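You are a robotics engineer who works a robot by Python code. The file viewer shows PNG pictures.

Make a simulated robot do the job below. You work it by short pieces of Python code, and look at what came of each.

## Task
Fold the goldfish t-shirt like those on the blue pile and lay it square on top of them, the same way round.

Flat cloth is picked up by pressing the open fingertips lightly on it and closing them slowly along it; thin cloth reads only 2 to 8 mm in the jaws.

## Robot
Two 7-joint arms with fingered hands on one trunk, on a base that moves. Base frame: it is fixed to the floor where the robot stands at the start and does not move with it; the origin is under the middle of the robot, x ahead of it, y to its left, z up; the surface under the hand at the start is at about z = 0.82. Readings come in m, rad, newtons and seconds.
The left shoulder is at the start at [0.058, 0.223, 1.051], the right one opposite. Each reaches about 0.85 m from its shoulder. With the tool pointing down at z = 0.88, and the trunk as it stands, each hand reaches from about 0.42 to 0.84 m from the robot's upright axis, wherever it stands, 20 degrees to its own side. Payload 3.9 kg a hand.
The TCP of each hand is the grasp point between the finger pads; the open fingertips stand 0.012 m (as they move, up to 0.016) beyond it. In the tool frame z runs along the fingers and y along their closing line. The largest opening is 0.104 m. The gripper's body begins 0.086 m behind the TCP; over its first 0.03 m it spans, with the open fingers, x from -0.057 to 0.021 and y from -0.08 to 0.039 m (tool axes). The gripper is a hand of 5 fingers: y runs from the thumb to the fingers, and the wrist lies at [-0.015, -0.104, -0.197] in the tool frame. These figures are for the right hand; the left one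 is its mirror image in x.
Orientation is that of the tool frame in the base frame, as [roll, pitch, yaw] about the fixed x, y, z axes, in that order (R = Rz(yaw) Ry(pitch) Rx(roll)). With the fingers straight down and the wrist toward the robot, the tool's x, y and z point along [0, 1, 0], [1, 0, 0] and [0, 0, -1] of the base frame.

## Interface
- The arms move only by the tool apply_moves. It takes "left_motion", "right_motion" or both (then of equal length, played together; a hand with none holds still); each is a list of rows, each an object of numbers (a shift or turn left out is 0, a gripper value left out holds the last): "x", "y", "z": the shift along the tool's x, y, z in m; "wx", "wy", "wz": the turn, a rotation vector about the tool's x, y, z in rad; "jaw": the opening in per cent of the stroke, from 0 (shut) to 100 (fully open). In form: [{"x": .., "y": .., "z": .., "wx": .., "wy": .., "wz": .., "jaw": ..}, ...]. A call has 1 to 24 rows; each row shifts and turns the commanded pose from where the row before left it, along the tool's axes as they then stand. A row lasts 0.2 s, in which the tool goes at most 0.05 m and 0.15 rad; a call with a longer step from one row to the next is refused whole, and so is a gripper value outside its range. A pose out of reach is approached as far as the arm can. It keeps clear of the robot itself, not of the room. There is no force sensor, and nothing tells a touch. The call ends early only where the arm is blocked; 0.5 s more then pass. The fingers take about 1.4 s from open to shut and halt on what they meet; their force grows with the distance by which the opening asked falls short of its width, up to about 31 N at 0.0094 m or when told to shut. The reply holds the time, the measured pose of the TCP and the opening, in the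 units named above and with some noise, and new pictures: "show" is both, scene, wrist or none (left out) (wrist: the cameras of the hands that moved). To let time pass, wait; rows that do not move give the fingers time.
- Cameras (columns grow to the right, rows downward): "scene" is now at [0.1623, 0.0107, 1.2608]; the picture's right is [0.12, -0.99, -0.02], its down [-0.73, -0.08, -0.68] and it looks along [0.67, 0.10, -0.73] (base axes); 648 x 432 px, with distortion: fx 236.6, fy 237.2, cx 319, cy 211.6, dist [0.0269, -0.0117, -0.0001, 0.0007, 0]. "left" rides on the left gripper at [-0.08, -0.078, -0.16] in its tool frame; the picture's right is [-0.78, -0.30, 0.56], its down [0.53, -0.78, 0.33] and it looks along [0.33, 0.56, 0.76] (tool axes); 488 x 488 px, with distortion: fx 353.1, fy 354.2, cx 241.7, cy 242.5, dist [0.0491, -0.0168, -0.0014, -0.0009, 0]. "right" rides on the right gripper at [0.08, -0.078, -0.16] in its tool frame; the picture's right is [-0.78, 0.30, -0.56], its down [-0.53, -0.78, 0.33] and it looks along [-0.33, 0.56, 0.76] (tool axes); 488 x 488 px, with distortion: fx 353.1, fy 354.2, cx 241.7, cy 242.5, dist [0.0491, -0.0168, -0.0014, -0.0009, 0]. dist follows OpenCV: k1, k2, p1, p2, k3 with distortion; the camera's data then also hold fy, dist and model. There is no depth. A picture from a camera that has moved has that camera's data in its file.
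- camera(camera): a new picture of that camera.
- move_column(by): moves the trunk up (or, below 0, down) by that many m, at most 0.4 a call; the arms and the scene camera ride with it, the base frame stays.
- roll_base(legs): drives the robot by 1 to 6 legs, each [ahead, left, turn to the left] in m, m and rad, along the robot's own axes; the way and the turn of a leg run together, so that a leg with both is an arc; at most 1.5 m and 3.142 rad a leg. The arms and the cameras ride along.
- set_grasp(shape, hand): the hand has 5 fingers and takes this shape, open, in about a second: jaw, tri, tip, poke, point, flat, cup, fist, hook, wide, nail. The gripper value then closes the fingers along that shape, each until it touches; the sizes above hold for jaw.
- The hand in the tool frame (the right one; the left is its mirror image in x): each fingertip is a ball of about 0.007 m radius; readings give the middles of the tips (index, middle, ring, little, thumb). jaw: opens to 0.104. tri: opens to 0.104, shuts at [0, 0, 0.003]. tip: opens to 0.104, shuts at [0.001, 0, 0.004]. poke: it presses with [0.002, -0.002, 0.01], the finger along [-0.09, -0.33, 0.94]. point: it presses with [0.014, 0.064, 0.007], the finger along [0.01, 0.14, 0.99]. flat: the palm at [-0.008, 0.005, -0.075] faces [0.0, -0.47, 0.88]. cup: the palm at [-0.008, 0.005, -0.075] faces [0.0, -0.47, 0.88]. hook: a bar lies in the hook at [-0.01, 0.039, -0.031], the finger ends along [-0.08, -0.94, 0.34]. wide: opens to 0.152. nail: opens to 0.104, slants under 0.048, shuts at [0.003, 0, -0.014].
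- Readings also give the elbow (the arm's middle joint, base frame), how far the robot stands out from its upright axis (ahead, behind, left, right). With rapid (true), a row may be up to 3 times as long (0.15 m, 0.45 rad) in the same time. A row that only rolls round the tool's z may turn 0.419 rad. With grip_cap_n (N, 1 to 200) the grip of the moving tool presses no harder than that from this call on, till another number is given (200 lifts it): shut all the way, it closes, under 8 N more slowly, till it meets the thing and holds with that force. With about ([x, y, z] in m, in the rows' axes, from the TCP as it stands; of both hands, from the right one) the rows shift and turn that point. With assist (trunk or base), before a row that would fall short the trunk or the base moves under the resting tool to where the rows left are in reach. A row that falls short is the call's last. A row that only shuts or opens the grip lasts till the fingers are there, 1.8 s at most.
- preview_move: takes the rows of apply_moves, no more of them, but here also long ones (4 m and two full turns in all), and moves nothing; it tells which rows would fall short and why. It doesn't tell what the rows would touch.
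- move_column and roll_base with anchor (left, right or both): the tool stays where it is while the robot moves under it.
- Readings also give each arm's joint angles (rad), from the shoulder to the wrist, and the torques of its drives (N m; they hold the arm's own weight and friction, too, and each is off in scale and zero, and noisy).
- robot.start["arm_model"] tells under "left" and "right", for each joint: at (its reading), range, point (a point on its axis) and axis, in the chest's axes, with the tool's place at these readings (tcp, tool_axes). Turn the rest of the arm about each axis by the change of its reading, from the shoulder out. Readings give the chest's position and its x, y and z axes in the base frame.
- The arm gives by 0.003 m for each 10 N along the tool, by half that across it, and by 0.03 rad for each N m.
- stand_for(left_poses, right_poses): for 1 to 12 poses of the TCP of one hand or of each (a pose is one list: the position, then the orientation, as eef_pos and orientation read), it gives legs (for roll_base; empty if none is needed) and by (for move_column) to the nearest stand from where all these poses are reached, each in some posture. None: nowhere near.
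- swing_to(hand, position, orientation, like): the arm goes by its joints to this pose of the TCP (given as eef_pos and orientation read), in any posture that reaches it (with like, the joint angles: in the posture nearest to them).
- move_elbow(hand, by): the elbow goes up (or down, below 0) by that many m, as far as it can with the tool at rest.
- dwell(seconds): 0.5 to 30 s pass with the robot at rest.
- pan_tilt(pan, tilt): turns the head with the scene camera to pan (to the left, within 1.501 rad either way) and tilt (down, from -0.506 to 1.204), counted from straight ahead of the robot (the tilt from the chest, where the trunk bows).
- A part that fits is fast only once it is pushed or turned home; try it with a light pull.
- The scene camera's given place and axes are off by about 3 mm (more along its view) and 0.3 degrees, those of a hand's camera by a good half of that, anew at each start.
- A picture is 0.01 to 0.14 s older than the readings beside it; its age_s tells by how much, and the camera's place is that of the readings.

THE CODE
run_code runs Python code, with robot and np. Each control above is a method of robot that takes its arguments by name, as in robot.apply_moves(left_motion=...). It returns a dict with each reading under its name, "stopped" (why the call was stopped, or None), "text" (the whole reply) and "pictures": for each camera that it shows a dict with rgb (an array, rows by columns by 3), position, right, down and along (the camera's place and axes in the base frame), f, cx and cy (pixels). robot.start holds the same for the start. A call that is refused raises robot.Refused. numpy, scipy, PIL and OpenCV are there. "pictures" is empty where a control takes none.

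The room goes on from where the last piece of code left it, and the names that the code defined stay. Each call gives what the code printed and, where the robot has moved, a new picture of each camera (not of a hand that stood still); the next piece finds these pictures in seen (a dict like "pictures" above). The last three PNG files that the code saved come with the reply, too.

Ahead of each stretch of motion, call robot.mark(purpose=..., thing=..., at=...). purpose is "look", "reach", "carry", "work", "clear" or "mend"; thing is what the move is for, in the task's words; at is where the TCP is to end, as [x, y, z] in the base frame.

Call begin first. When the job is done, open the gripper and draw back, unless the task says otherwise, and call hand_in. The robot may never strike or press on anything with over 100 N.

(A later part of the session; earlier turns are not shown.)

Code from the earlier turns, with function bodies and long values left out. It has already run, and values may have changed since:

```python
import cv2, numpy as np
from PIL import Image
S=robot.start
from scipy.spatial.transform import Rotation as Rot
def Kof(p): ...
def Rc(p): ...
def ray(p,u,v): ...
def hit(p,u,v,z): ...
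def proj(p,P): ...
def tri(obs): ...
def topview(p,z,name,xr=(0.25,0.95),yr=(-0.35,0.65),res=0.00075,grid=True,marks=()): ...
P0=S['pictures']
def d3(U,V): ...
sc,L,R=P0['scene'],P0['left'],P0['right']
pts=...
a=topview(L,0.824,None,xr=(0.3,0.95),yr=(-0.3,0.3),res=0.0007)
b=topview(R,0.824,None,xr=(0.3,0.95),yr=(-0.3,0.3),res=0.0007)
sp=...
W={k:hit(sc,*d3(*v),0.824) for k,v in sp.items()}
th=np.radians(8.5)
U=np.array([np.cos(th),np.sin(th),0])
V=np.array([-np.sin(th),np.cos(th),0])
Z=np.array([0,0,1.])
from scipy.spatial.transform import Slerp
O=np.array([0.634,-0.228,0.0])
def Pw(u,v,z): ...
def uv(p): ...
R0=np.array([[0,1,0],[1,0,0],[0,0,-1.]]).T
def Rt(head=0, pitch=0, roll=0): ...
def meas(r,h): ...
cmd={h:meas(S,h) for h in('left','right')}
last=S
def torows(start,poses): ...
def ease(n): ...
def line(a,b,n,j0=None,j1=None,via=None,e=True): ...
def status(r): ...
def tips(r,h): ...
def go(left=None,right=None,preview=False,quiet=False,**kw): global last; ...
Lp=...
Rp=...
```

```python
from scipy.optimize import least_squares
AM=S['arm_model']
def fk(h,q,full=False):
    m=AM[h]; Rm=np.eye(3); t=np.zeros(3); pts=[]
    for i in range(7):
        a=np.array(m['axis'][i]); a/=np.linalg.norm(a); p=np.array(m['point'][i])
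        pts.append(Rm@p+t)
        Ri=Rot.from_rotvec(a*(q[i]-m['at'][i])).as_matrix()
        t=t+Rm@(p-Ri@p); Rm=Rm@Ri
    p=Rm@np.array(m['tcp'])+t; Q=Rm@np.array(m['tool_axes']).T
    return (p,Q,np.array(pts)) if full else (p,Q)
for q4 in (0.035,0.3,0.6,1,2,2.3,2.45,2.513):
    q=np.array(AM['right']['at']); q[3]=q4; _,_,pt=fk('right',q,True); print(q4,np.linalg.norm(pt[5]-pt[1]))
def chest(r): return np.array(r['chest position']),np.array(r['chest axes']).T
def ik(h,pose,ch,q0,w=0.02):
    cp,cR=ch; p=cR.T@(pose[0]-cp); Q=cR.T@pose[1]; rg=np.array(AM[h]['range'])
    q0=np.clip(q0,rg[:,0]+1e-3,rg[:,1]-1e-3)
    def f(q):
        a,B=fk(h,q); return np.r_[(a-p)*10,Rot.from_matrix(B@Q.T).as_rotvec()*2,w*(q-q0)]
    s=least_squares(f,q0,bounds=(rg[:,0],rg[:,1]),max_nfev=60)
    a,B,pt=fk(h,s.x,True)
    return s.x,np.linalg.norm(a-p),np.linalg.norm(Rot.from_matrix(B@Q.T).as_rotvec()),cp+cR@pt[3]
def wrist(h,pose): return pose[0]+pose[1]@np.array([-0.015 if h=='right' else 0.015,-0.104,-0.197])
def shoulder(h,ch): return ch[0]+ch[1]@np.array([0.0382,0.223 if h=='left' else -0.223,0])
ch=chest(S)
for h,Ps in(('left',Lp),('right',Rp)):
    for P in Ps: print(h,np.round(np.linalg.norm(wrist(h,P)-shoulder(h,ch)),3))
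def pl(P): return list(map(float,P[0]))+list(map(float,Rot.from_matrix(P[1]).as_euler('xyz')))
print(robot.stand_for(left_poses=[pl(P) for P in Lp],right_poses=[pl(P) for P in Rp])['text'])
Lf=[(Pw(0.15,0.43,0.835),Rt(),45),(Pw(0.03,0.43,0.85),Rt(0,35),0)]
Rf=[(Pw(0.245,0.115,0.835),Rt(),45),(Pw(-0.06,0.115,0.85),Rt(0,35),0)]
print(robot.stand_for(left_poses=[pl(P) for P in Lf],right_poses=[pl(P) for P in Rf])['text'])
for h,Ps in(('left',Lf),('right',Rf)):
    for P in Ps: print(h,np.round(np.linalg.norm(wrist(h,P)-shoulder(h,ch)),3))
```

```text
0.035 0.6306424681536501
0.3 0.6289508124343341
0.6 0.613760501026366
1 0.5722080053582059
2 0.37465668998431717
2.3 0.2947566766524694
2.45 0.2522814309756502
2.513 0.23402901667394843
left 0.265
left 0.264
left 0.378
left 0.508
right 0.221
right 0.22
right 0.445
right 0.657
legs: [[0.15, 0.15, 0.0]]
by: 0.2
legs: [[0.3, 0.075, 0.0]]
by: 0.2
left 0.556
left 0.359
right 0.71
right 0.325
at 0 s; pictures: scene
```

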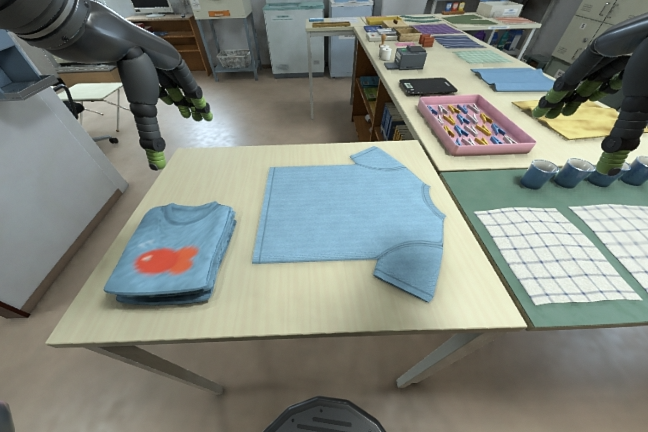

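```python
import re,time
sh=shoulder('right',ch)
def probe(wr,Rm):
    p=wr-Rm@np.array([-0.015,-0.104,-0.197])
    t=robot.preview_move(right_motion=torows(cmd['right'],[(p,Rm,None)]))['text'].split('\n')[0]
    return t
t0=time.time()
for el in (-30,0,30,60):
    d=np.array([np.cos(np.radians(el)),0,np.sin(np.radians(el))])
    for rr in (0.64,0.67,0.70,0.74,0.78):
        t=probe(sh+d*rr,Rt(-8.5,53+el))
        print(el,rr,t[t.find('short by'):][:150])
print(time.time()-t0)
```

```text
-30 0.64 short by 0.077 m and 0.052 rad; the last pose is in reach with the trunk moved by -0.1 m; with assist the robot looks for a place from which the rows 
-30 0.67 short by 0.043 m and 0.017 rad; the last pose is in reach with the trunk moved by -0.1 m; with assist the robot looks for a place from which the rows 
-30 0.7 short by 0.078 m and 0.052 rad; the last pose is in reach with the trunk moved by -0.15 m; with assist the robot looks for a place from which the rows
-30 0.74 short by 0.124 m and 0.07 rad; the last pose is in reach with the trunk moved by -0.15 m; with assist the robot looks for a place from which the rows 
-30 0.78 short by 0.17 m and 0.087 rad; the last pose is in reach with the trunk moved by -0.15 m; with assist the robot looks for a place from which the rows 
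0 0.64 short by 0.009 m and 0.017 rad; the last pose is in reach with the trunk moved by -0.05 m; with assist the robot looks for a place from which the rows
0 0.67 short by 0.042 m and 0.07 rad; the last pose is in reach with the trunk moved by -0.1 m; with assist the robot looks for a place from which the rows a
0 0.7 short by 0.078 m and 0.14 rad; no clear posture reaches the last pose from here; it does with the base 0.1 m ahead and 0.0 to the left and the trunk m
0 0.74 short by 0.125 m and 0.209 rad; no clear posture reaches the last pose from here; it does with the base 0.2 m ahead and 0.0 to the left; with assist t
0 0.78 short by 0.171 m and 0.244 rad; no clear posture reaches the last pose from here; it does with the base 0.2 m ahead and 0.0 to the left; with assist t
30 0.64 short by 0.008 m and 0.017 rad; the last pose is in reach with the trunk moved by 0.05 m; with assist the robot looks for a place from which the rows 
30 0.67 short by 0.044 m and 0.122 rad; no clear posture reaches the last pose from here; it does with the base 0.1 m ahead and 0.0 to the left; with assist t
30 0.7 short by 0.082 m and 0.209 rad; no clear posture reaches the last pose from here; it does with the base 0.1 m ahead and 0.0 to the left and the trunk 
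30 0.74 short by 0.133 m and 0.314 rad; no clear posture reaches the last pose from here; it does with the base 0.2 m ahead and 0.0 to the left; with assist t
30 0.78 short by 0.187 m and 0.419 rad; no clear posture reaches the last pose from here; it does with the base 0.2 m ahead and 0.0 to the left and the trunk 
60 0.64 short by 0.013 m and 0.035 rad; the last pose is in reach with the trunk moved by 0.1 m; with assist the robot looks for a place from which the rows a
60 0.67 short by 0.051 m and 0.14 rad; the last pose is in reach with the trunk moved by 0.15 m; with assist the robot looks for a place from which the rows a
60 0.7 short by 0.092 m and 0.262 rad; the last pose is in reach with the trunk moved by 0.2 m; with assist the robot looks for a place from which the rows a
60 0.74 short by 0.148 m and 0.384 rad; the last pose is in reach with the trunk moved by 0.2 m; with assist the robot looks for a place from which the rows a
60 0.78 short by 0.207 m and 0.506 rad; no clear posture reaches the last pose from here; it does with the base 0.2 m ahead and 0.0 to the left and the trunk 
15.158341646194458
at 0 s; pictures: scene
```

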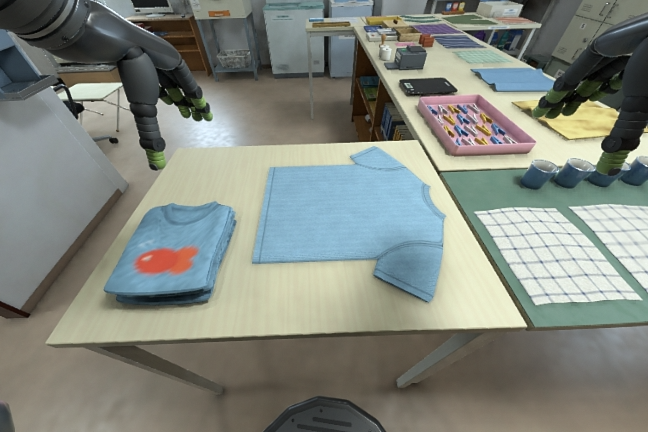

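```python
def leg_to(u,v,head,r):
    x,y,a=r['robot x, y, heading']; t=Pw(u,v,0)[:2]-[x,y]; d=th+np.radians(head)-a
    b=-(a+d/2); c,s=np.cos(b),np.sin(b); k=1 if abs(d)<1e-6 else (d/2)/np.sin(d/2)
    return [float(k*(c*t[0]-s*t[1])),float(k*(s*t[0]+c*t[1])),float(d)]
def resync(r):
    global last
    last=r
    for h in('left','right'): cmd[h]=meas(r,h)
lg=leg_to(-0.513,0.24,0,S); print(lg)
robot.mark(purpose='reach',thing='goldfish t-shirt, far sleeve and hem corner',at=[float(x) for x in Pw(0.245,0.115,0.835)])
r=robot.roll_base(legs=[lg]); print(r['text']); resync(r)
def tv(p,z,name=None,ur=(-0.33,0.32),vr=(-0.08,0.8),res=0.0007,marks=(),grid=True):
    us=np.arange(ur[1],ur[0],-res); vs=np.arange(vr[1],vr[0],-res)
    A,B=np.meshgrid(us,vs,indexing='ij')
    Pts=O+A.reshape(-1,1)*U+B.reshape(-1,1)*V+z*Z
    m=proj(p,Pts).astype(np.float32)
    im=np.ascontiguousarray(cv2.remap(p['rgb'],m[:,0].reshape(A.shape),m[:,1].reshape(A.shape),cv2.INTER_CUBIC))
    if grid:
        ov=im.copy()
        for x in np.arange(np.ceil(ur[0]/0.05)*0.05,ur[1],0.05):
            k=int(round((ur[1]-x)/res)); cv2.line(ov,(0,k),(im.shape[1],k),(0,0,0),1)
            for I in(im,ov): cv2.putText(I,'%.2f'%x,(2,k-2),0,0.45,(200,0,0),1)
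        for y in np.arange(np.ceil(vr[0]/0.05)*0.05,vr[1],0.05):
            c=int(round((vr[1]-y)/res)); cv2.line(ov,(c,0),(c,im.shape[0]),(0,0,0),1)
            for I in(im,ov): cv2.putText(I,'%.2f'%y,(c+2,12),0,0.45,(200,0,0),1)
        im=cv2.addWeighted(im,0.8,ov,0.2,0)
    for q in marks: cv2.circle(im,(int(round((vr[1]-q[1])/res)),int(round((ur[1]-q[0])/res))),4,(255,0,0),1)
    if name: Image.fromarray(im).save(name)
    return im
tv(r['pictures']['scene'],0.824,'tv.png');
```

```text
[0.08492540992790351, -0.07499251886791135, 0.15135298641951803]
time_s: 1.9
left_eef_pos: [0.4783, 0.2205, 1.1008]
left_orientation: [-3.139, 0.001, 1.72]
left_grip_width: 0.1036
left_shape: jaw
left_fingertips: [[-0.006, 0.0581, 0.0038], [0.0111, 0.0595, 0.0036], [0.0281, 0.0597, 0.0], [0.0429, 0.0566, -0.0186], [-0.0005, -0.0593, 0.001]]
left_joint angles: [1.913, 0.887, -0.841, 2.046, 1.456, -2.012, 1.025]
left_joint torques: [10.86, -0.82, 4.13, -1.31, -0.64, 0.42, 0.1]
left_elbow: [0.288, 0.4323, 1.1046]
right_eef_pos: [0.5654, -0.2359, 1.1135]
right_orientation: [-3.14, 0.001, 1.72]
right_grip_width: 0.1036
right_shape: jaw
right_fingertips: [[0.0055, 0.0584, 0.0026], [-0.0111, 0.0593, 0.004], [-0.0283, 0.0591, -0.0002], [-0.0428, 0.0573, -0.0186], [-0.0002, -0.0593, 0.0022]]
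right_joint angles: [1.923, 0.869, -0.843, 1.962, -1.721, 2.011, -2.19]
right_joint torques: [8.73, -1.6, 4.44, -1.46, -0.5, -0.34, 0.09]
right_elbow: [0.4304, -0.4855, 1.106]
trunk travel left (down, up): [-0.175, 0.216]
robot x, y, heading: [0.0899, -0.07, 0.152]
stands out: [0.521, 0.424, 0.546, 0.543]
chest position: [0.1096, -0.0648, 1.0567]
chest axes: [[0.9747, 0.1479, -0.1678], [-0.15, 0.9887, -0.0001], [0.1659, 0.0253, 0.9858]]
head pan, tilt: [0.124, 0.654]
at 2 s; pictures: scene, right, left, tv.png
```

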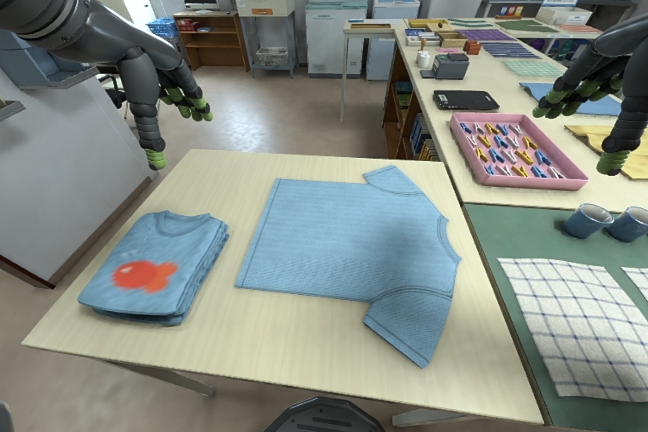

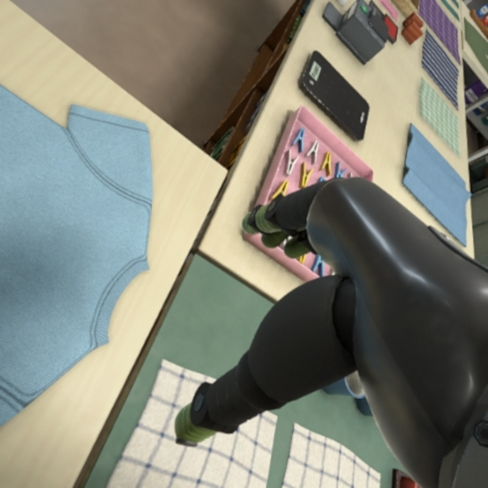

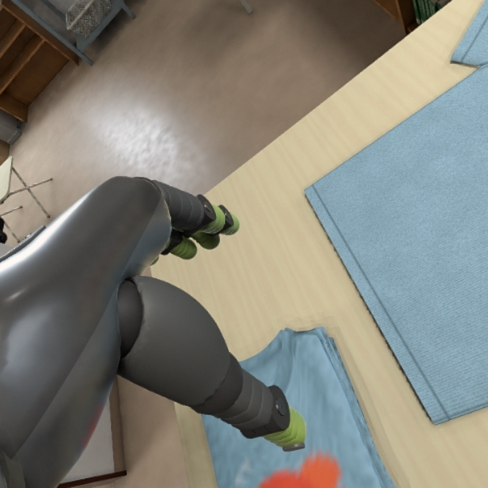

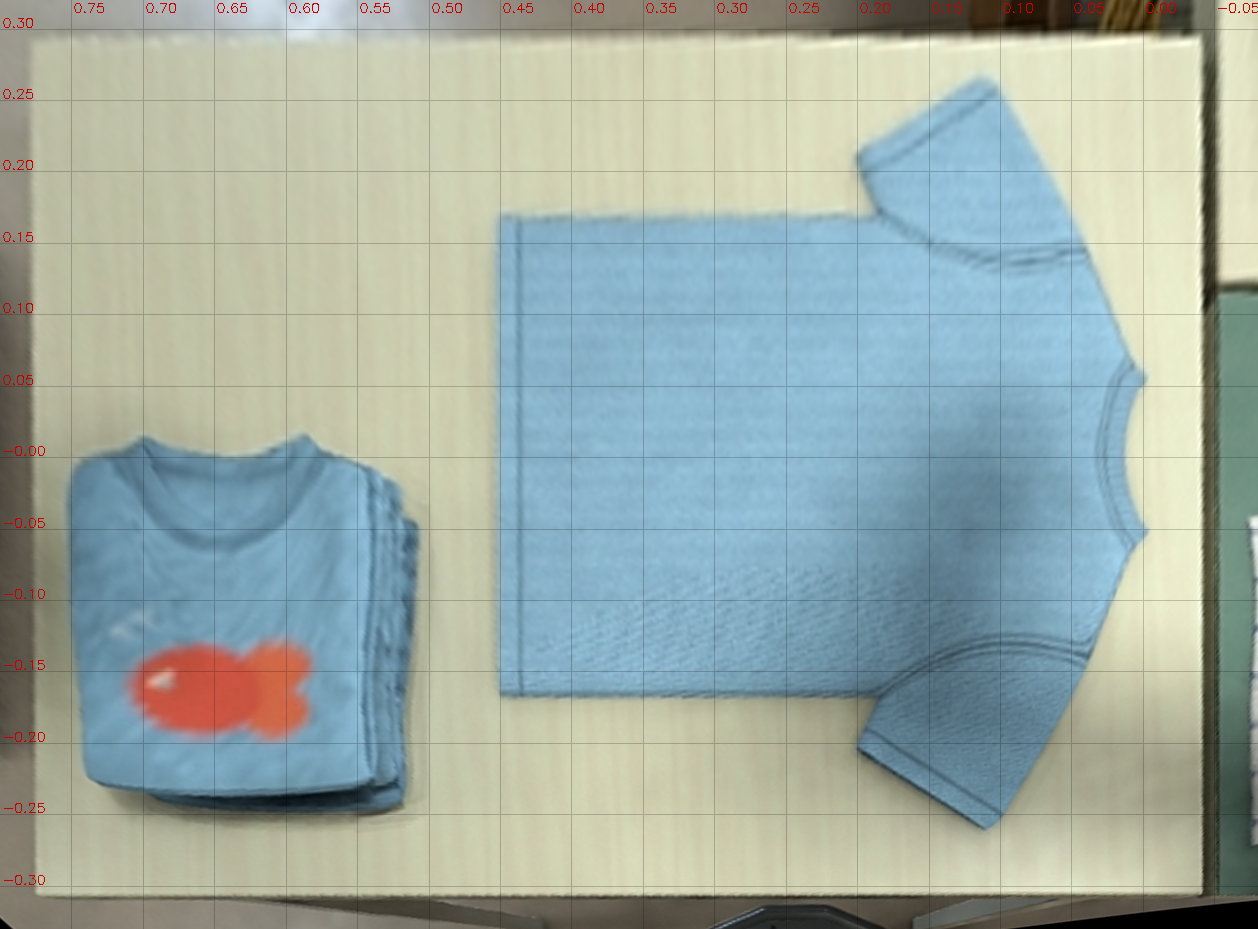

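```python
P1=dict(seen)
Lp=[(Pw(0.15,0.43,0.875),Rt(),35),(Pw(0.15,0.43,0.833),Rt(),35),(Pw(0.09,0.43,0.89),Rt(0,20),0),(Pw(0.03,0.43,0.85),Rt(0,40),0)]
Rp=[(Pw(0.24,0.113,0.875),Rt(),35),(Pw(0.24,0.113,0.833),Rt(),35),(Pw(0.09,0.113,0.95),Rt(0,20),0),(Pw(-0.06,0.113,0.85),Rt(0,40),0)]
go(Lp,Rp,preview=True)
ch=chest(last)
for h,Ps in(('left',Lp),('right',Rp)):
    print(h,[np.round(np.linalg.norm(wrist(h,P)-shoulder(h,ch)),3) for P in Ps])
```

```text
right hand would fall short: row 4 (row 4: joint 3, 5 at its end (1 is at the shoulder); short by 0.041 m and 0.087 rad; another posture of the arm reaches the last pose; with assist the robot looks for a place from which the rows are in reach)
left fingertips at the last pose, as now bent (base frame): [[0.646, 0.203, 0.886], [0.645, 0.22, 0.886], [0.64, 0.237, 0.89], [0.624, 0.25, 0.902], [0.556, 0.196, 0.811]]
right fingertips at the last pose, as now bent (base frame): [[0.601, -0.112, 0.885], [0.605, -0.129, 0.885], [0.605, -0.146, 0.888], [0.594, -0.163, 0.901], [0.513, -0.131, 0.811]]
left [np.float64(0.504), np.float64(0.504), np.float64(0.383), np.float64(0.305)]
right [np.float64(0.598), np.float64(0.598), np.float64(0.393), np.float64(0.237)]
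at 2 s; pictures: scene
```

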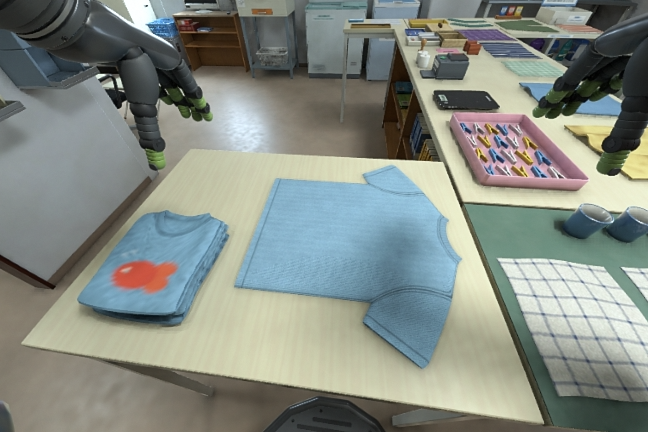

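```python
Lh=(Pw(0.15,0.43,0.87),Rt()); Rh=(Pw(0.24,0.113,0.87),Rt())
n=14
l=line(cmd['left'],Lh,n,100,38,via=Pw(0.12,0.43,1.0)); rr=line(cmd['right'],Rh,n,100,38,via=Pw(0.2,0.1,1.02))
print(max(np.linalg.norm([x['x'],x['y'],x['z']]) for x in torows(cmd['right'],rr)))
robot.mark(purpose='reach',thing='goldfish t-shirt, far sleeve and hem corner',at=[float(x) for x in Pw(0.24,0.113,0.835)])
r=go(l,rr)
for h in('left','right'): print(h,r[h+'_fingertips'],'\n',np.round(tips(r,h),4))
print(r['chest position'])
```

```text
0.0405614739054905
left uvz [0.1486 0.4313 0.8713] err mm [-1.4  1.3  1.3] rot [-0.1  0.1  0.2] w 0.0386 q [1.616, 0.639, -1.314, 1.447, 0.988, -1.281, 0.815] tq [16.7, 0.7, 6.55, 1.33, -0.55, 0.47, 0.08]
right uvz [0.2392 0.115  0.8718] err mm [-0.8  2.   1.8] rot [-0.1  0.1  0. ] w 0.0404 q [1.682, 0.239, -1.332, 0.812, -2.121, 1.148, -2.532] tq [14.22, -0.42, 4.2, 1.71, -0.42, -0.46, 0.16]
t 5.8 stopped None
left [[-0.0064, 0.026, 0.0037], [0.0115, 0.0272, 0.0043], [0.0267, 0.0266, -0.0002], [0.042, 0.029, -0.0122], [0.0003, -0.0274, 0.003]] 
 [[0.1746 0.4249 0.8675]
 [0.1757 0.4428 0.8669]
 [0.1751 0.4581 0.8714]
 [0.1775 0.4734 0.8834]
 [0.1212 0.4315 0.8684]]
right [[0.0057, 0.0274, 0.0032], [-0.0113, 0.0264, 0.004], [-0.0263, 0.0287, 0.0002], [-0.0428, 0.0287, -0.0121], [-0.0008, -0.0284, 0.0036]] 
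 [[0.2666 0.1207 0.8686]
 [0.2656 0.1037 0.8678]
 [0.2679 0.0887 0.8716]
 [0.268  0.0722 0.8839]
 [0.2108 0.1142 0.8682]]
[0.1102, -0.0652, 1.0562]
at 6 s; pictures: scene, right, left
```

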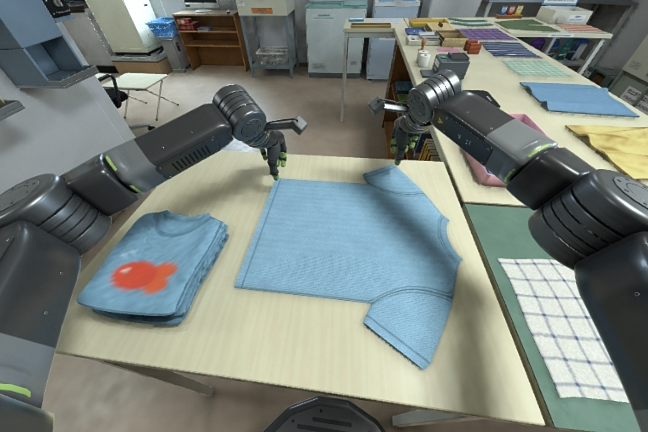

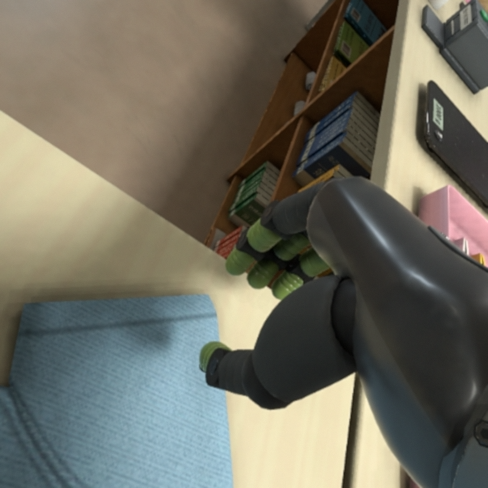

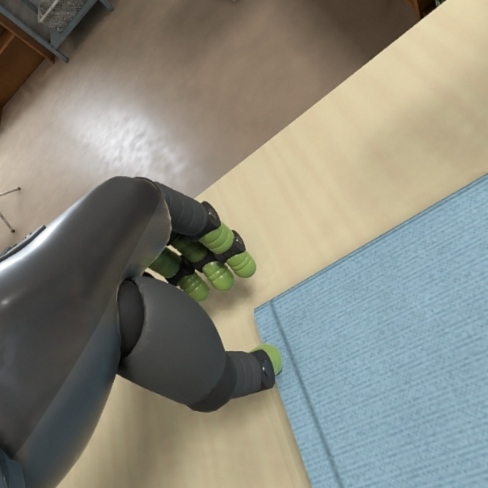

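```python
P2=dict(seen)
def zoom(p,u0,v0,half,k=6):
    a=p['rgb'][max(0,v0-half):v0+half,max(0,u0-half):u0+half]
    return np.array(Image.fromarray(a).resize((a.shape[1]*k,a.shape[0]*k),Image.BICUBIC))
def ncc(pa,pb,ur,vr,zs):
    out=[]
    for z in zs:
        a=tv(pa,z,None,ur,vr,0.0008,grid=False).astype(np.float32); b=tv(pb,z,None,ur,vr,0.0008,grid=False).astype(np.float32)
        def ft(a):
            g=cv2.GaussianBlur(a[...,0]/(a[...,2]+1),(0,0),1.5); return g-cv2.GaussianBlur(g,(0,0),8)
        a,b=ft(a),ft(b); out.append((a*b).sum()/np.sqrt((a*a).sum()*(b*b).sum()))
    return zs[int(np.argmax(out))],max(out)
zs=np.arange(0.81,0.84,0.0005)
for nm,Pq in(('P0',P0),('P1',P1)):
    for c in('left','scene'): print('hem',nm,c,ncc(P2['left'],Pq[c],(0.135,0.18),(0.38,0.46),zs))
    for c in('right','scene'): print('cuff',nm,c,ncc(P2['right'],Pq[c],(0.2,0.275),(0.105,0.215),zs))
print('hem LL01',ncc(P0['left'],P1['left'],(0.12,0.2),(0.38,0.48),zs),'near',ncc(P0['left'],P1['left'],(-0.2,-0.12),(0.40,0.48),zs))
print('neck RR01',ncc(P0['right'],P1['right'],(-0.08,0.1),(-0.02,0.06),zs))
a=tv(P2['left'],0.824,None,(0.05,0.3),(0.3,0.55),0.0004,marks=tips(r,'left'));b=tv(P2['right'],0.824,None,(0.05,0.3),(0.0,0.25),0.0004,marks=tips(r,'right'))
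Image.fromarray(np.hstack([a[:620],b[:620]])).save('a.png')
Image.fromarray(np.hstack([zoom(P2['left'],270,330,70),zoom(P2['right'],70,340,70)])).save('b.png')
```

```text
hem P0 left (np.float64(0.8264999999999982), np.float32(0.78555864))
hem P0 scene (np.float64(0.8274999999999981), np.float32(0.66550696))
cuff P0 right (np.float64(0.8264999999999982), np.float32(0.84519905))
cuff P0 scene (np.float64(0.8304999999999978), np.float32(0.69333595))
hem P1 left (np.float64(0.8254999999999983), np.float32(0.8013026))
hem P1 scene (np.float64(0.8274999999999981), np.float32(0.70037454))
cuff P1 right (np.float64(0.8274999999999981), np.float32(0.8684799))
cuff P1 scene (np.float64(0.8299999999999979), np.float32(0.74542266))
hem LL01 (np.float64(0.8294999999999979), np.float32(0.9917107)) near (np.float64(0.8319999999999976), np.float32(0.28474987))
neck RR01 (np.float64(0.8139999999999996), np.float32(0.9762444))
at 6 s; pictures: a.png, b.png
```

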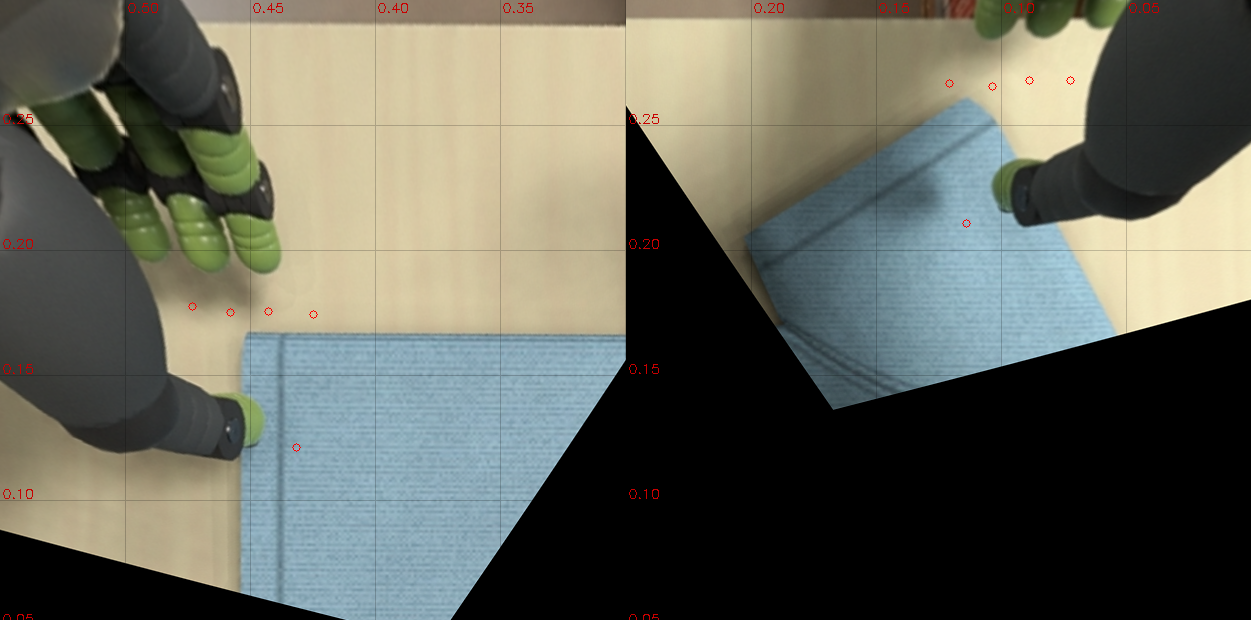

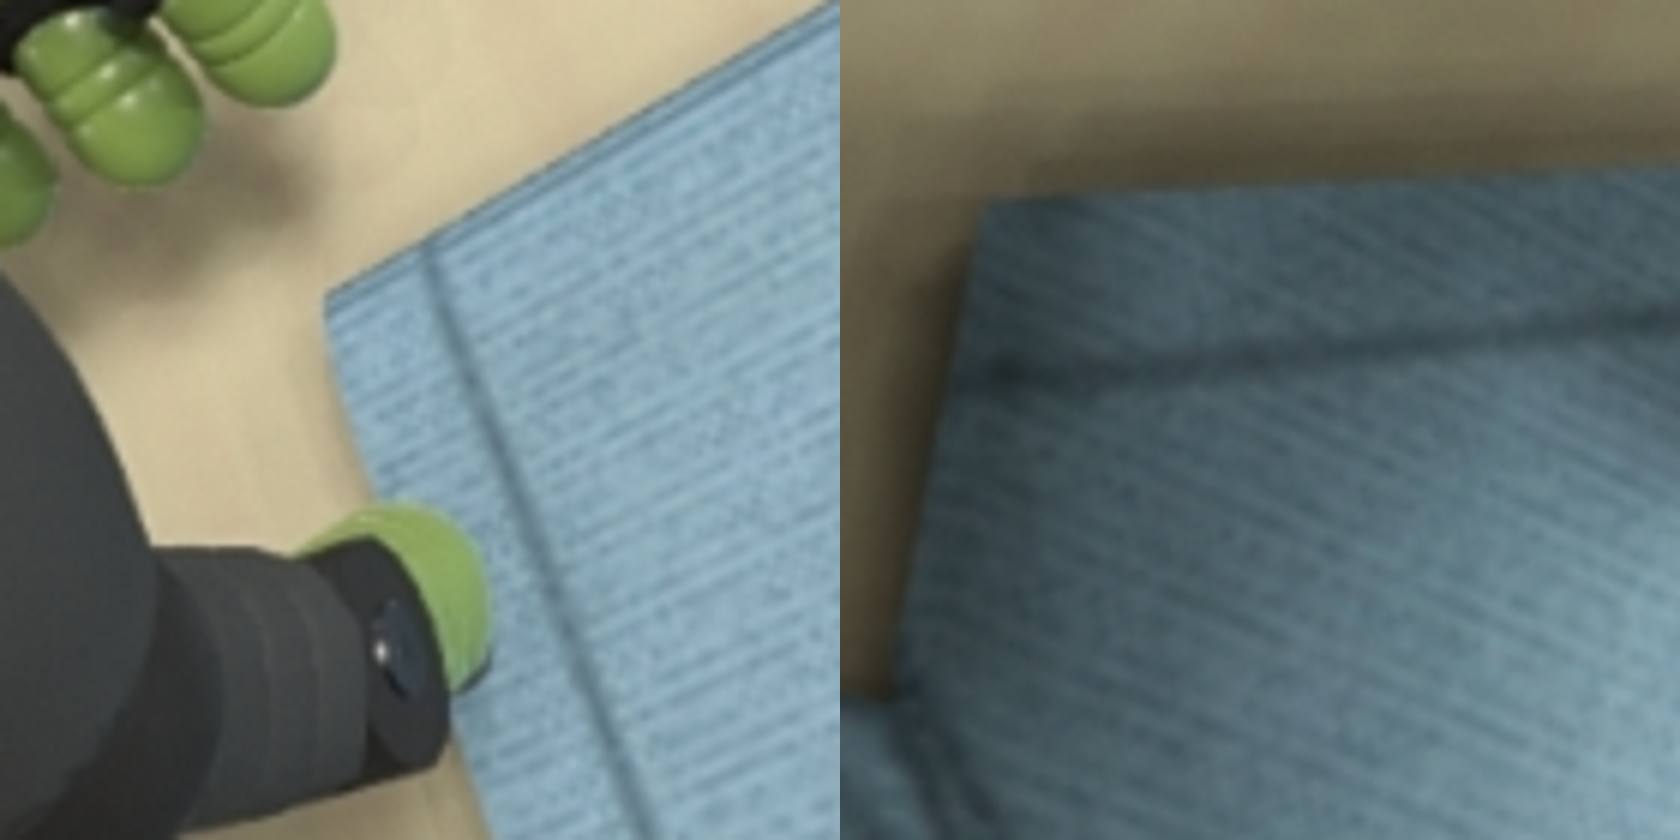

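```python
resync(r)
def tipinfo(r):
    for h in('left','right'): print(h,np.round(tips(r,h)[[0,1,2,4]],4).tolist(),'tool z',[t[2] for t in r[h+'_fingertips']])
l=line(cmd['left'],(Pw(0.149,0.429,0.834),Rt()),4); rr=line(cmd['right'],(Pw(0.237,0.115,0.834),Rt()),4)
r=go(l,rr); tipinfo(r)
```

```text
left uvz [0.15   0.4289 0.8337] err mm [ 1.  -0.1 -0.3] rot [ 0.1 -0.2  0.1] w 0.0386 q [1.56, 0.637, -1.351, 1.44, 0.939, -1.208, 0.848] tq [15.6, 0.54, 5.62, 1.42, -0.6, 0.48, 0.11]
right uvz [0.2347 0.1133 0.8329] err mm [-2.3 -1.7 -1.1] rot [-0.1  0.1  0. ] w 0.0404 q [1.621, 0.253, -1.356, 0.838, -2.15, 1.094, -2.496] tq [14.49, -1.17, 4.26, 1.18, -0.23, -0.35, 0.04]
t 7.1 stopped None
left [[0.1761, 0.4226, 0.8301], [0.1772, 0.4405, 0.8295], [0.1766, 0.4557, 0.834], [0.1227, 0.4292, 0.8306]] tool z [0.0037, 0.0043, -0.0002, -0.0122, 0.003]
right [[0.2621, 0.1191, 0.8297], [0.2611, 0.1021, 0.8289], [0.2635, 0.0871, 0.8327], [0.2063, 0.1125, 0.8293]] tool z [0.0032, 0.004, 0.0002, -0.0121, 0.0036]
at 7 s; pictures: scene, right, left
```

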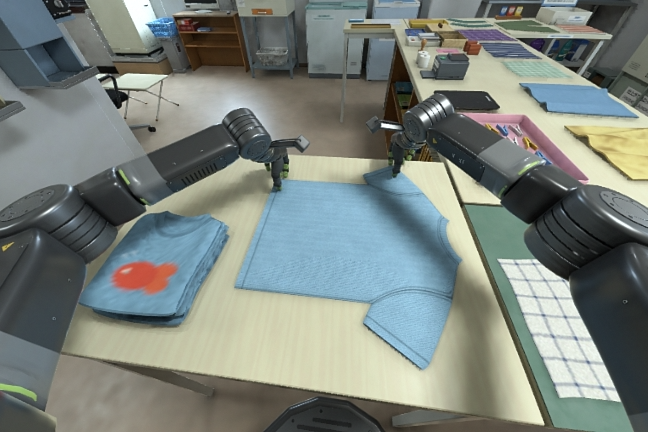

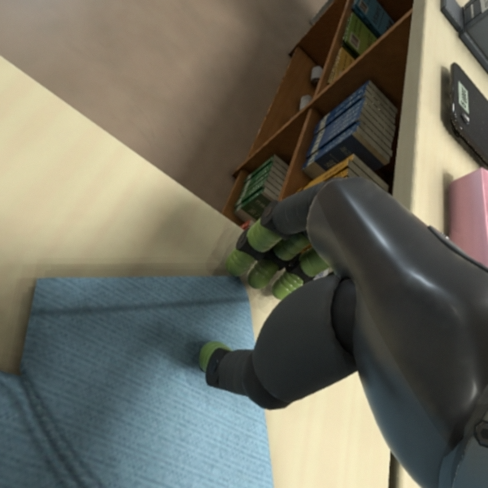

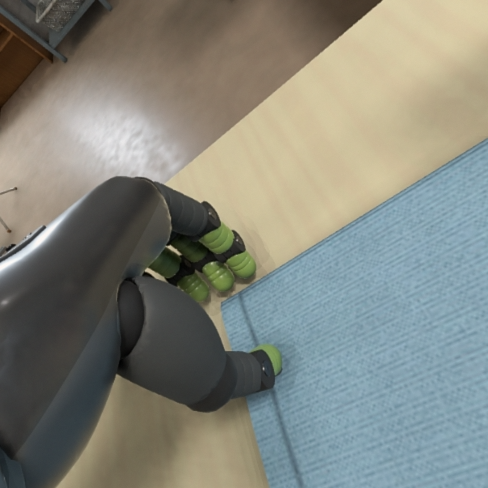

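```python
l=line(cmd['left'],(Pw(0.148,0.429,0.829),Rt()),2); rr=line(cmd['right'],(Pw(0.238,0.116,0.829),Rt()),2)
r=go(l,rr); tipinfo(r)
```

```text
left uvz [0.1487 0.4293 0.8323] err mm [0.7 0.3 3.3] rot [-0.  -0.2  0.1] w 0.0387 q [1.557, 0.634, -1.351, 1.433, 0.941, -1.203, 0.843] tq [13.45, 0.49, 3.78, 0.84, -0.18, 0.01, -0.03]
right uvz [0.2372 0.1145 0.8316] err mm [-0.8 -1.5  2.6] rot [0.  0.3 0.2] w 0.0412 q [1.62, 0.236, -1.354, 0.803, -2.143, 1.086, -2.513] tq [10.86, -1.21, 3.11, 0.87, 0.01, -0.02, 0.0]
t 7.9 stopped None
left [[0.1747, 0.423, 0.8287], [0.1759, 0.4409, 0.8281], [0.1752, 0.4561, 0.8325], [0.1214, 0.4293, 0.8294]] tool z [0.0037, 0.0043, -0.0002, -0.0122, 0.0028]
right [[0.2646, 0.1203, 0.8283], [0.2636, 0.1033, 0.8275], [0.266, 0.0883, 0.8312], [0.2096, 0.1134, 0.8286]] tool z [0.0032, 0.004, 0.0002, -0.0121, 0.0031]
at 8 s; pictures: scene
```

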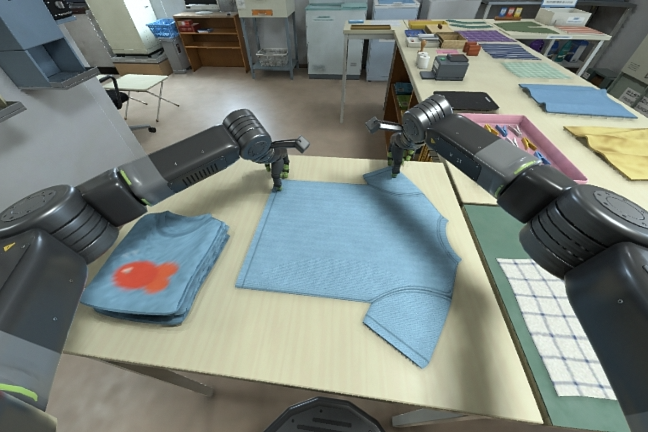

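```python
robot.mark(purpose='work',thing='goldfish t-shirt, pinch the far sleeve and hem corner',at=[float(x) for x in Pw(0.222,0.116,0.829)])
l=line(cmd['left'],(Pw(0.133,0.429,0.829),Rt()),8,38,0,e=False); rr=line(cmd['right'],(Pw(0.223,0.116,0.829),Rt()),8,38,0,e=False)
l.append(l[-1]); rr.append(rr[-1])
r=go(l,rr,show='both'); tipinfo(r)
def zw(r=None,name='z.png',half=90,k=4):
    a=robot.camera(camera='left')['pictures']['left']; b=robot.camera(camera='right')['pictures']['right']
    Image.fromarray(np.hstack([zoom(a,255,315,half,k),zoom(b,230,315,half,k)])).save(name)
zw()
```

```text
left uvz [0.134 0.428 0.833] err mm [ 1. -1.  4.] rot [ 0.  -0.6  0. ] w 0.0042 q [1.545, 0.67, -1.347, 1.518, 0.918, -1.223, 0.892] tq [12.98, 1.37, 4.46, 0.41, -0.42, -0.22, -0.03]
right uvz [0.2216 0.1168 0.8315] err mm [-1.4  0.8  2.5] rot [ 0.2 -0.4  0.3] w 0.0056 q [1.607, 0.304, -1.368, 0.956, -2.175, 1.108, -2.424] tq [11.67, 0.48, 3.17, -0.26, -0.48, 0.33, -0.12]
t 10.3 stopped None
left [[0.142, 0.4218, 0.8295], [0.1468, 0.4399, 0.8283], [0.1401, 0.455, 0.8333], [0.1379, 0.4307, 0.8361]] tool z [0.0036, 0.0048, -0.0003, -0.0129, -0.0031]
right [[0.2342, 0.1236, 0.8272], [0.2334, 0.1042, 0.8277], [0.2268, 0.0902, 0.8308], [0.2275, 0.1152, 0.8347]] tool z [0.0044, 0.0039, 0.0007, -0.0125, -0.0032]
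at 10 s; pictures: scene, right, left, z.png
```

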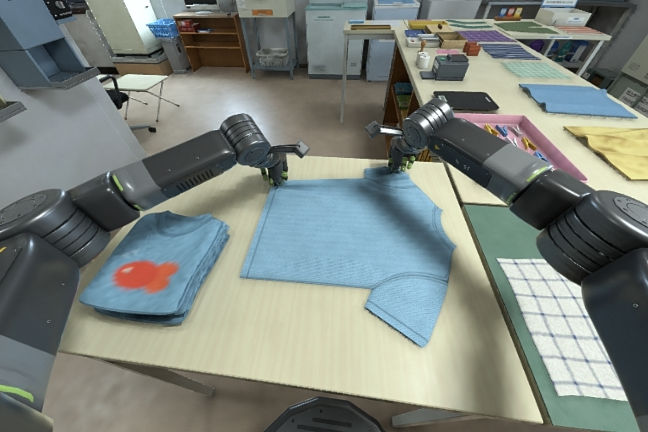

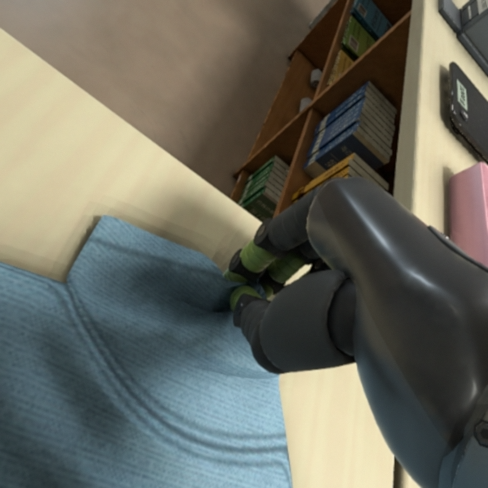

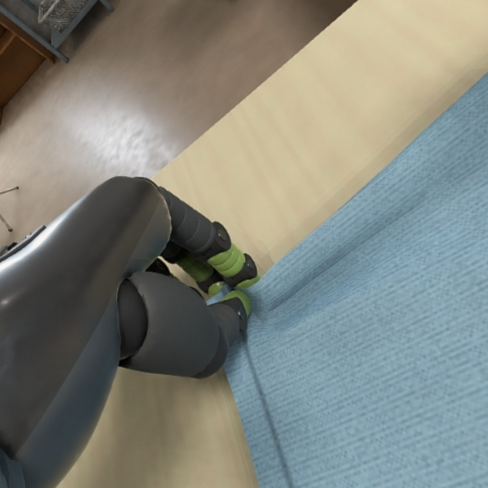

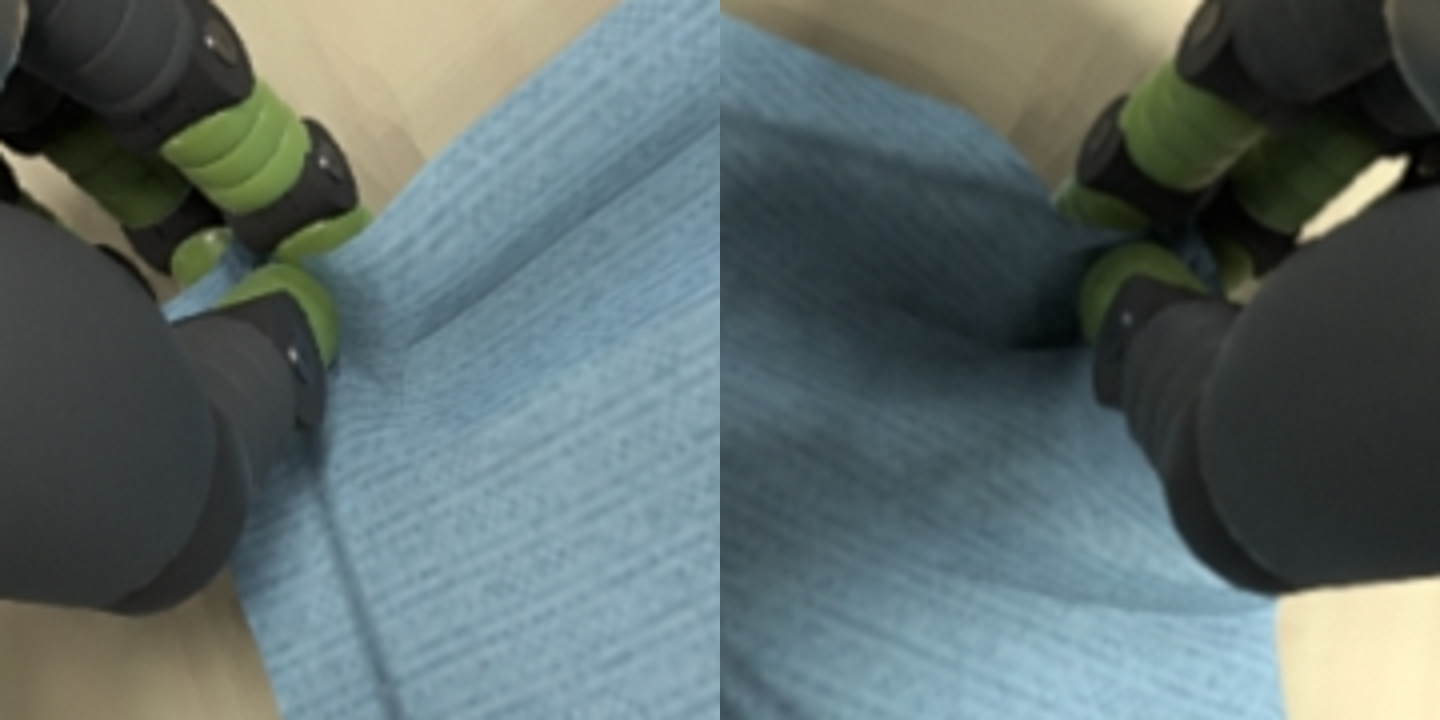

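```python
P3=dict(seen)
tv(P3['scene'],0.826,'tv.png',vr=(-0.08,0.55),res=0.0006)
a=tv(P3['left'],0.826,None,(0.0,0.3),(0.25,0.55),0.0005,marks=tips(r,'left'));b=tv(P3['right'],0.826,None,(0.0,0.3),(0.0,0.3),0.0005,marks=tips(r,'right'))
Image.fromarray(np.hstack([a[:600],b[:600]])).save('a.png')
```

```text
at 10 s; pictures: tv.png, a.png
```

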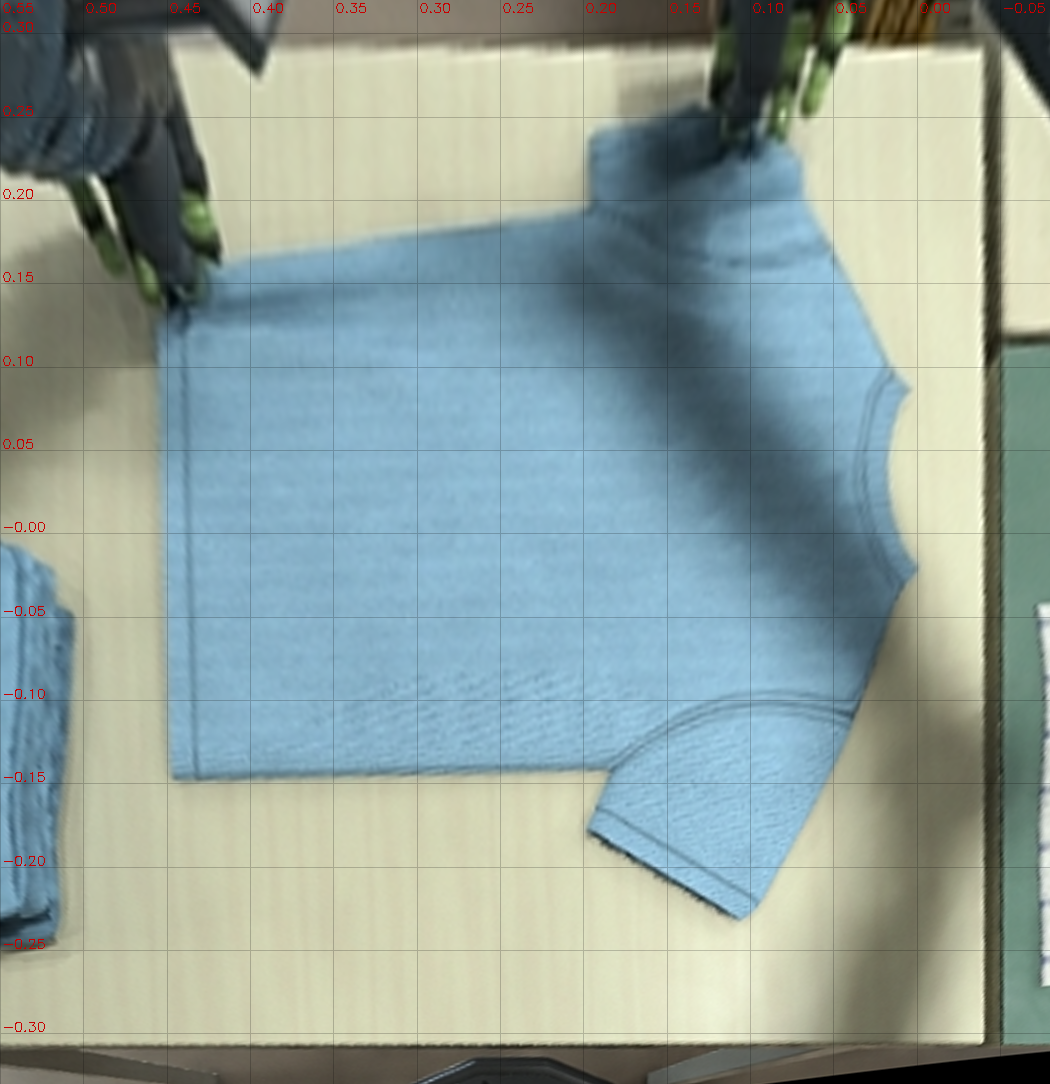

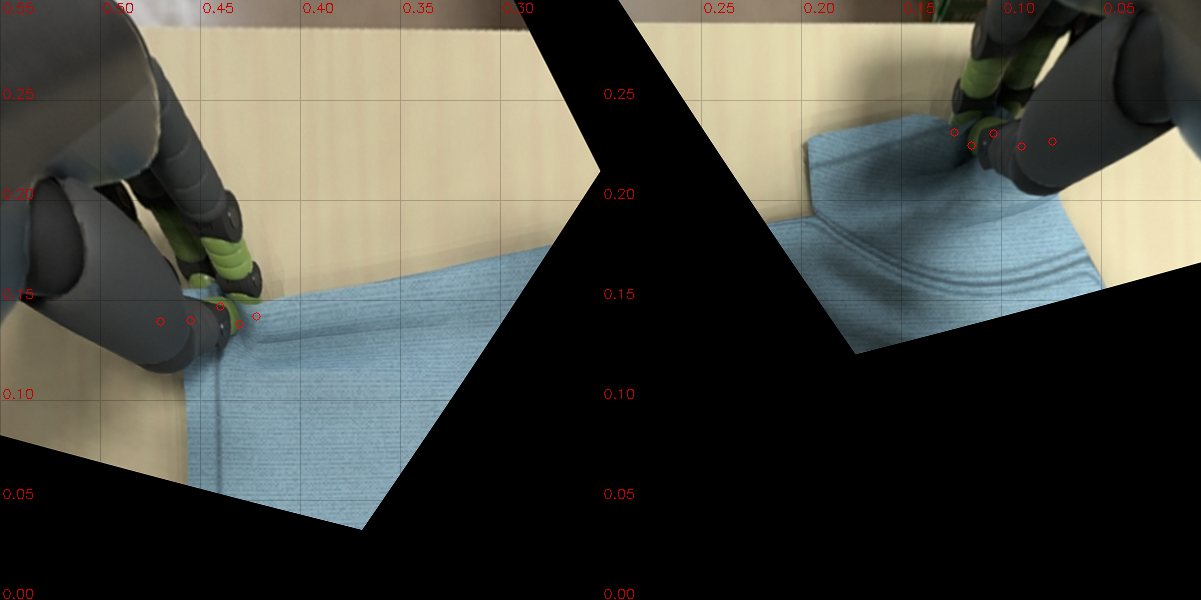

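```python
def arc(u0,u1,v0,v1,z0,z1,H,p0,p1,a0,a1,n,head=0,jaw=0):
    out=[]
    for t in ease(n):
        a=a0+(a1-a0)*t; s=(1-np.cos(np.pi*a))/2; s=0.6*s+0.4*a
        out.append((Pw(u0+(u1-u0)*s,v0+(v1-v0)*s,z0+(z1-z0)*a+H*np.sin(np.pi*a)),Rt(head,p0+(p1-p0)*a),jaw))
    return out
AL=(0.133,0.06,0.429,0.429,0.829,0.85,0.037,0,45); AR=(0.223,-0.012,0.116,0.116,0.829,0.85,0.10,0,32)
go(arc(*AL,0,1,12),arc(*AR,0,1,12),preview=True)
robot.mark(purpose='work',thing='goldfish t-shirt, fold the far side in',at=[float(x) for x in Pw(-0.012,0.116,0.85)])
r=go(arc(*AL,0,0.5,8),arc(*AR,0,0.5,8),show='both'); tipinfo(r)
zw()
```

```text
every row is in reach
left fingertips at the last pose, as now bent (base frame): [[0.64, 0.198, 0.852], [0.64, 0.22, 0.854], [0.63, 0.232, 0.852], [0.619, 0.246, 0.861], [0.63, 0.208, 0.854]]
right fingertips at the last pose, as now bent (base frame): [[0.617, -0.109, 0.851], [0.619, -0.127, 0.85], [0.611, -0.143, 0.85], [0.609, -0.159, 0.861], [0.607, -0.118, 0.855]]
left uvz [0.0958 0.4287 0.8767] err mm [-0.7 -0.3  0.2] rot [0.2 0.  0.2] w 0.0012 q [1.477, 0.864, -1.344, 1.97, 0.469, -1.204, 1.225] tq [13.69, 1.79, 6.63, 1.06, -1.01, 0.31, 0.06]
right uvz [0.1029 0.1148 0.9372] err mm [-2.6 -1.2 -2.3] rot [-0.  0.  0.] w 0.0025 q [1.677, 0.649, -1.335, 1.834, -2.416, 1.396, -1.972] tq [11.55, -0.74, 5.87, 0.18, -0.85, -0.17, 0.12]
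t 13.6 stopped None
left [[0.1047, 0.4221, 0.8768], [0.1088, 0.4409, 0.877], [0.0976, 0.4558, 0.8775], [0.0982, 0.4314, 0.8811]] tool z [0.0033, 0.0047, 0.0001, -0.0118, -0.0031]
right [[0.1159, 0.1236, 0.9363], [0.1162, 0.1038, 0.9349], [0.1067, 0.0875, 0.9379], [0.1076, 0.1135, 0.9408]] tool z [0.0045, 0.0059, 0.0004, -0.0116, -0.0022]
at 14 s; pictures: scene, right, left, z.png
```

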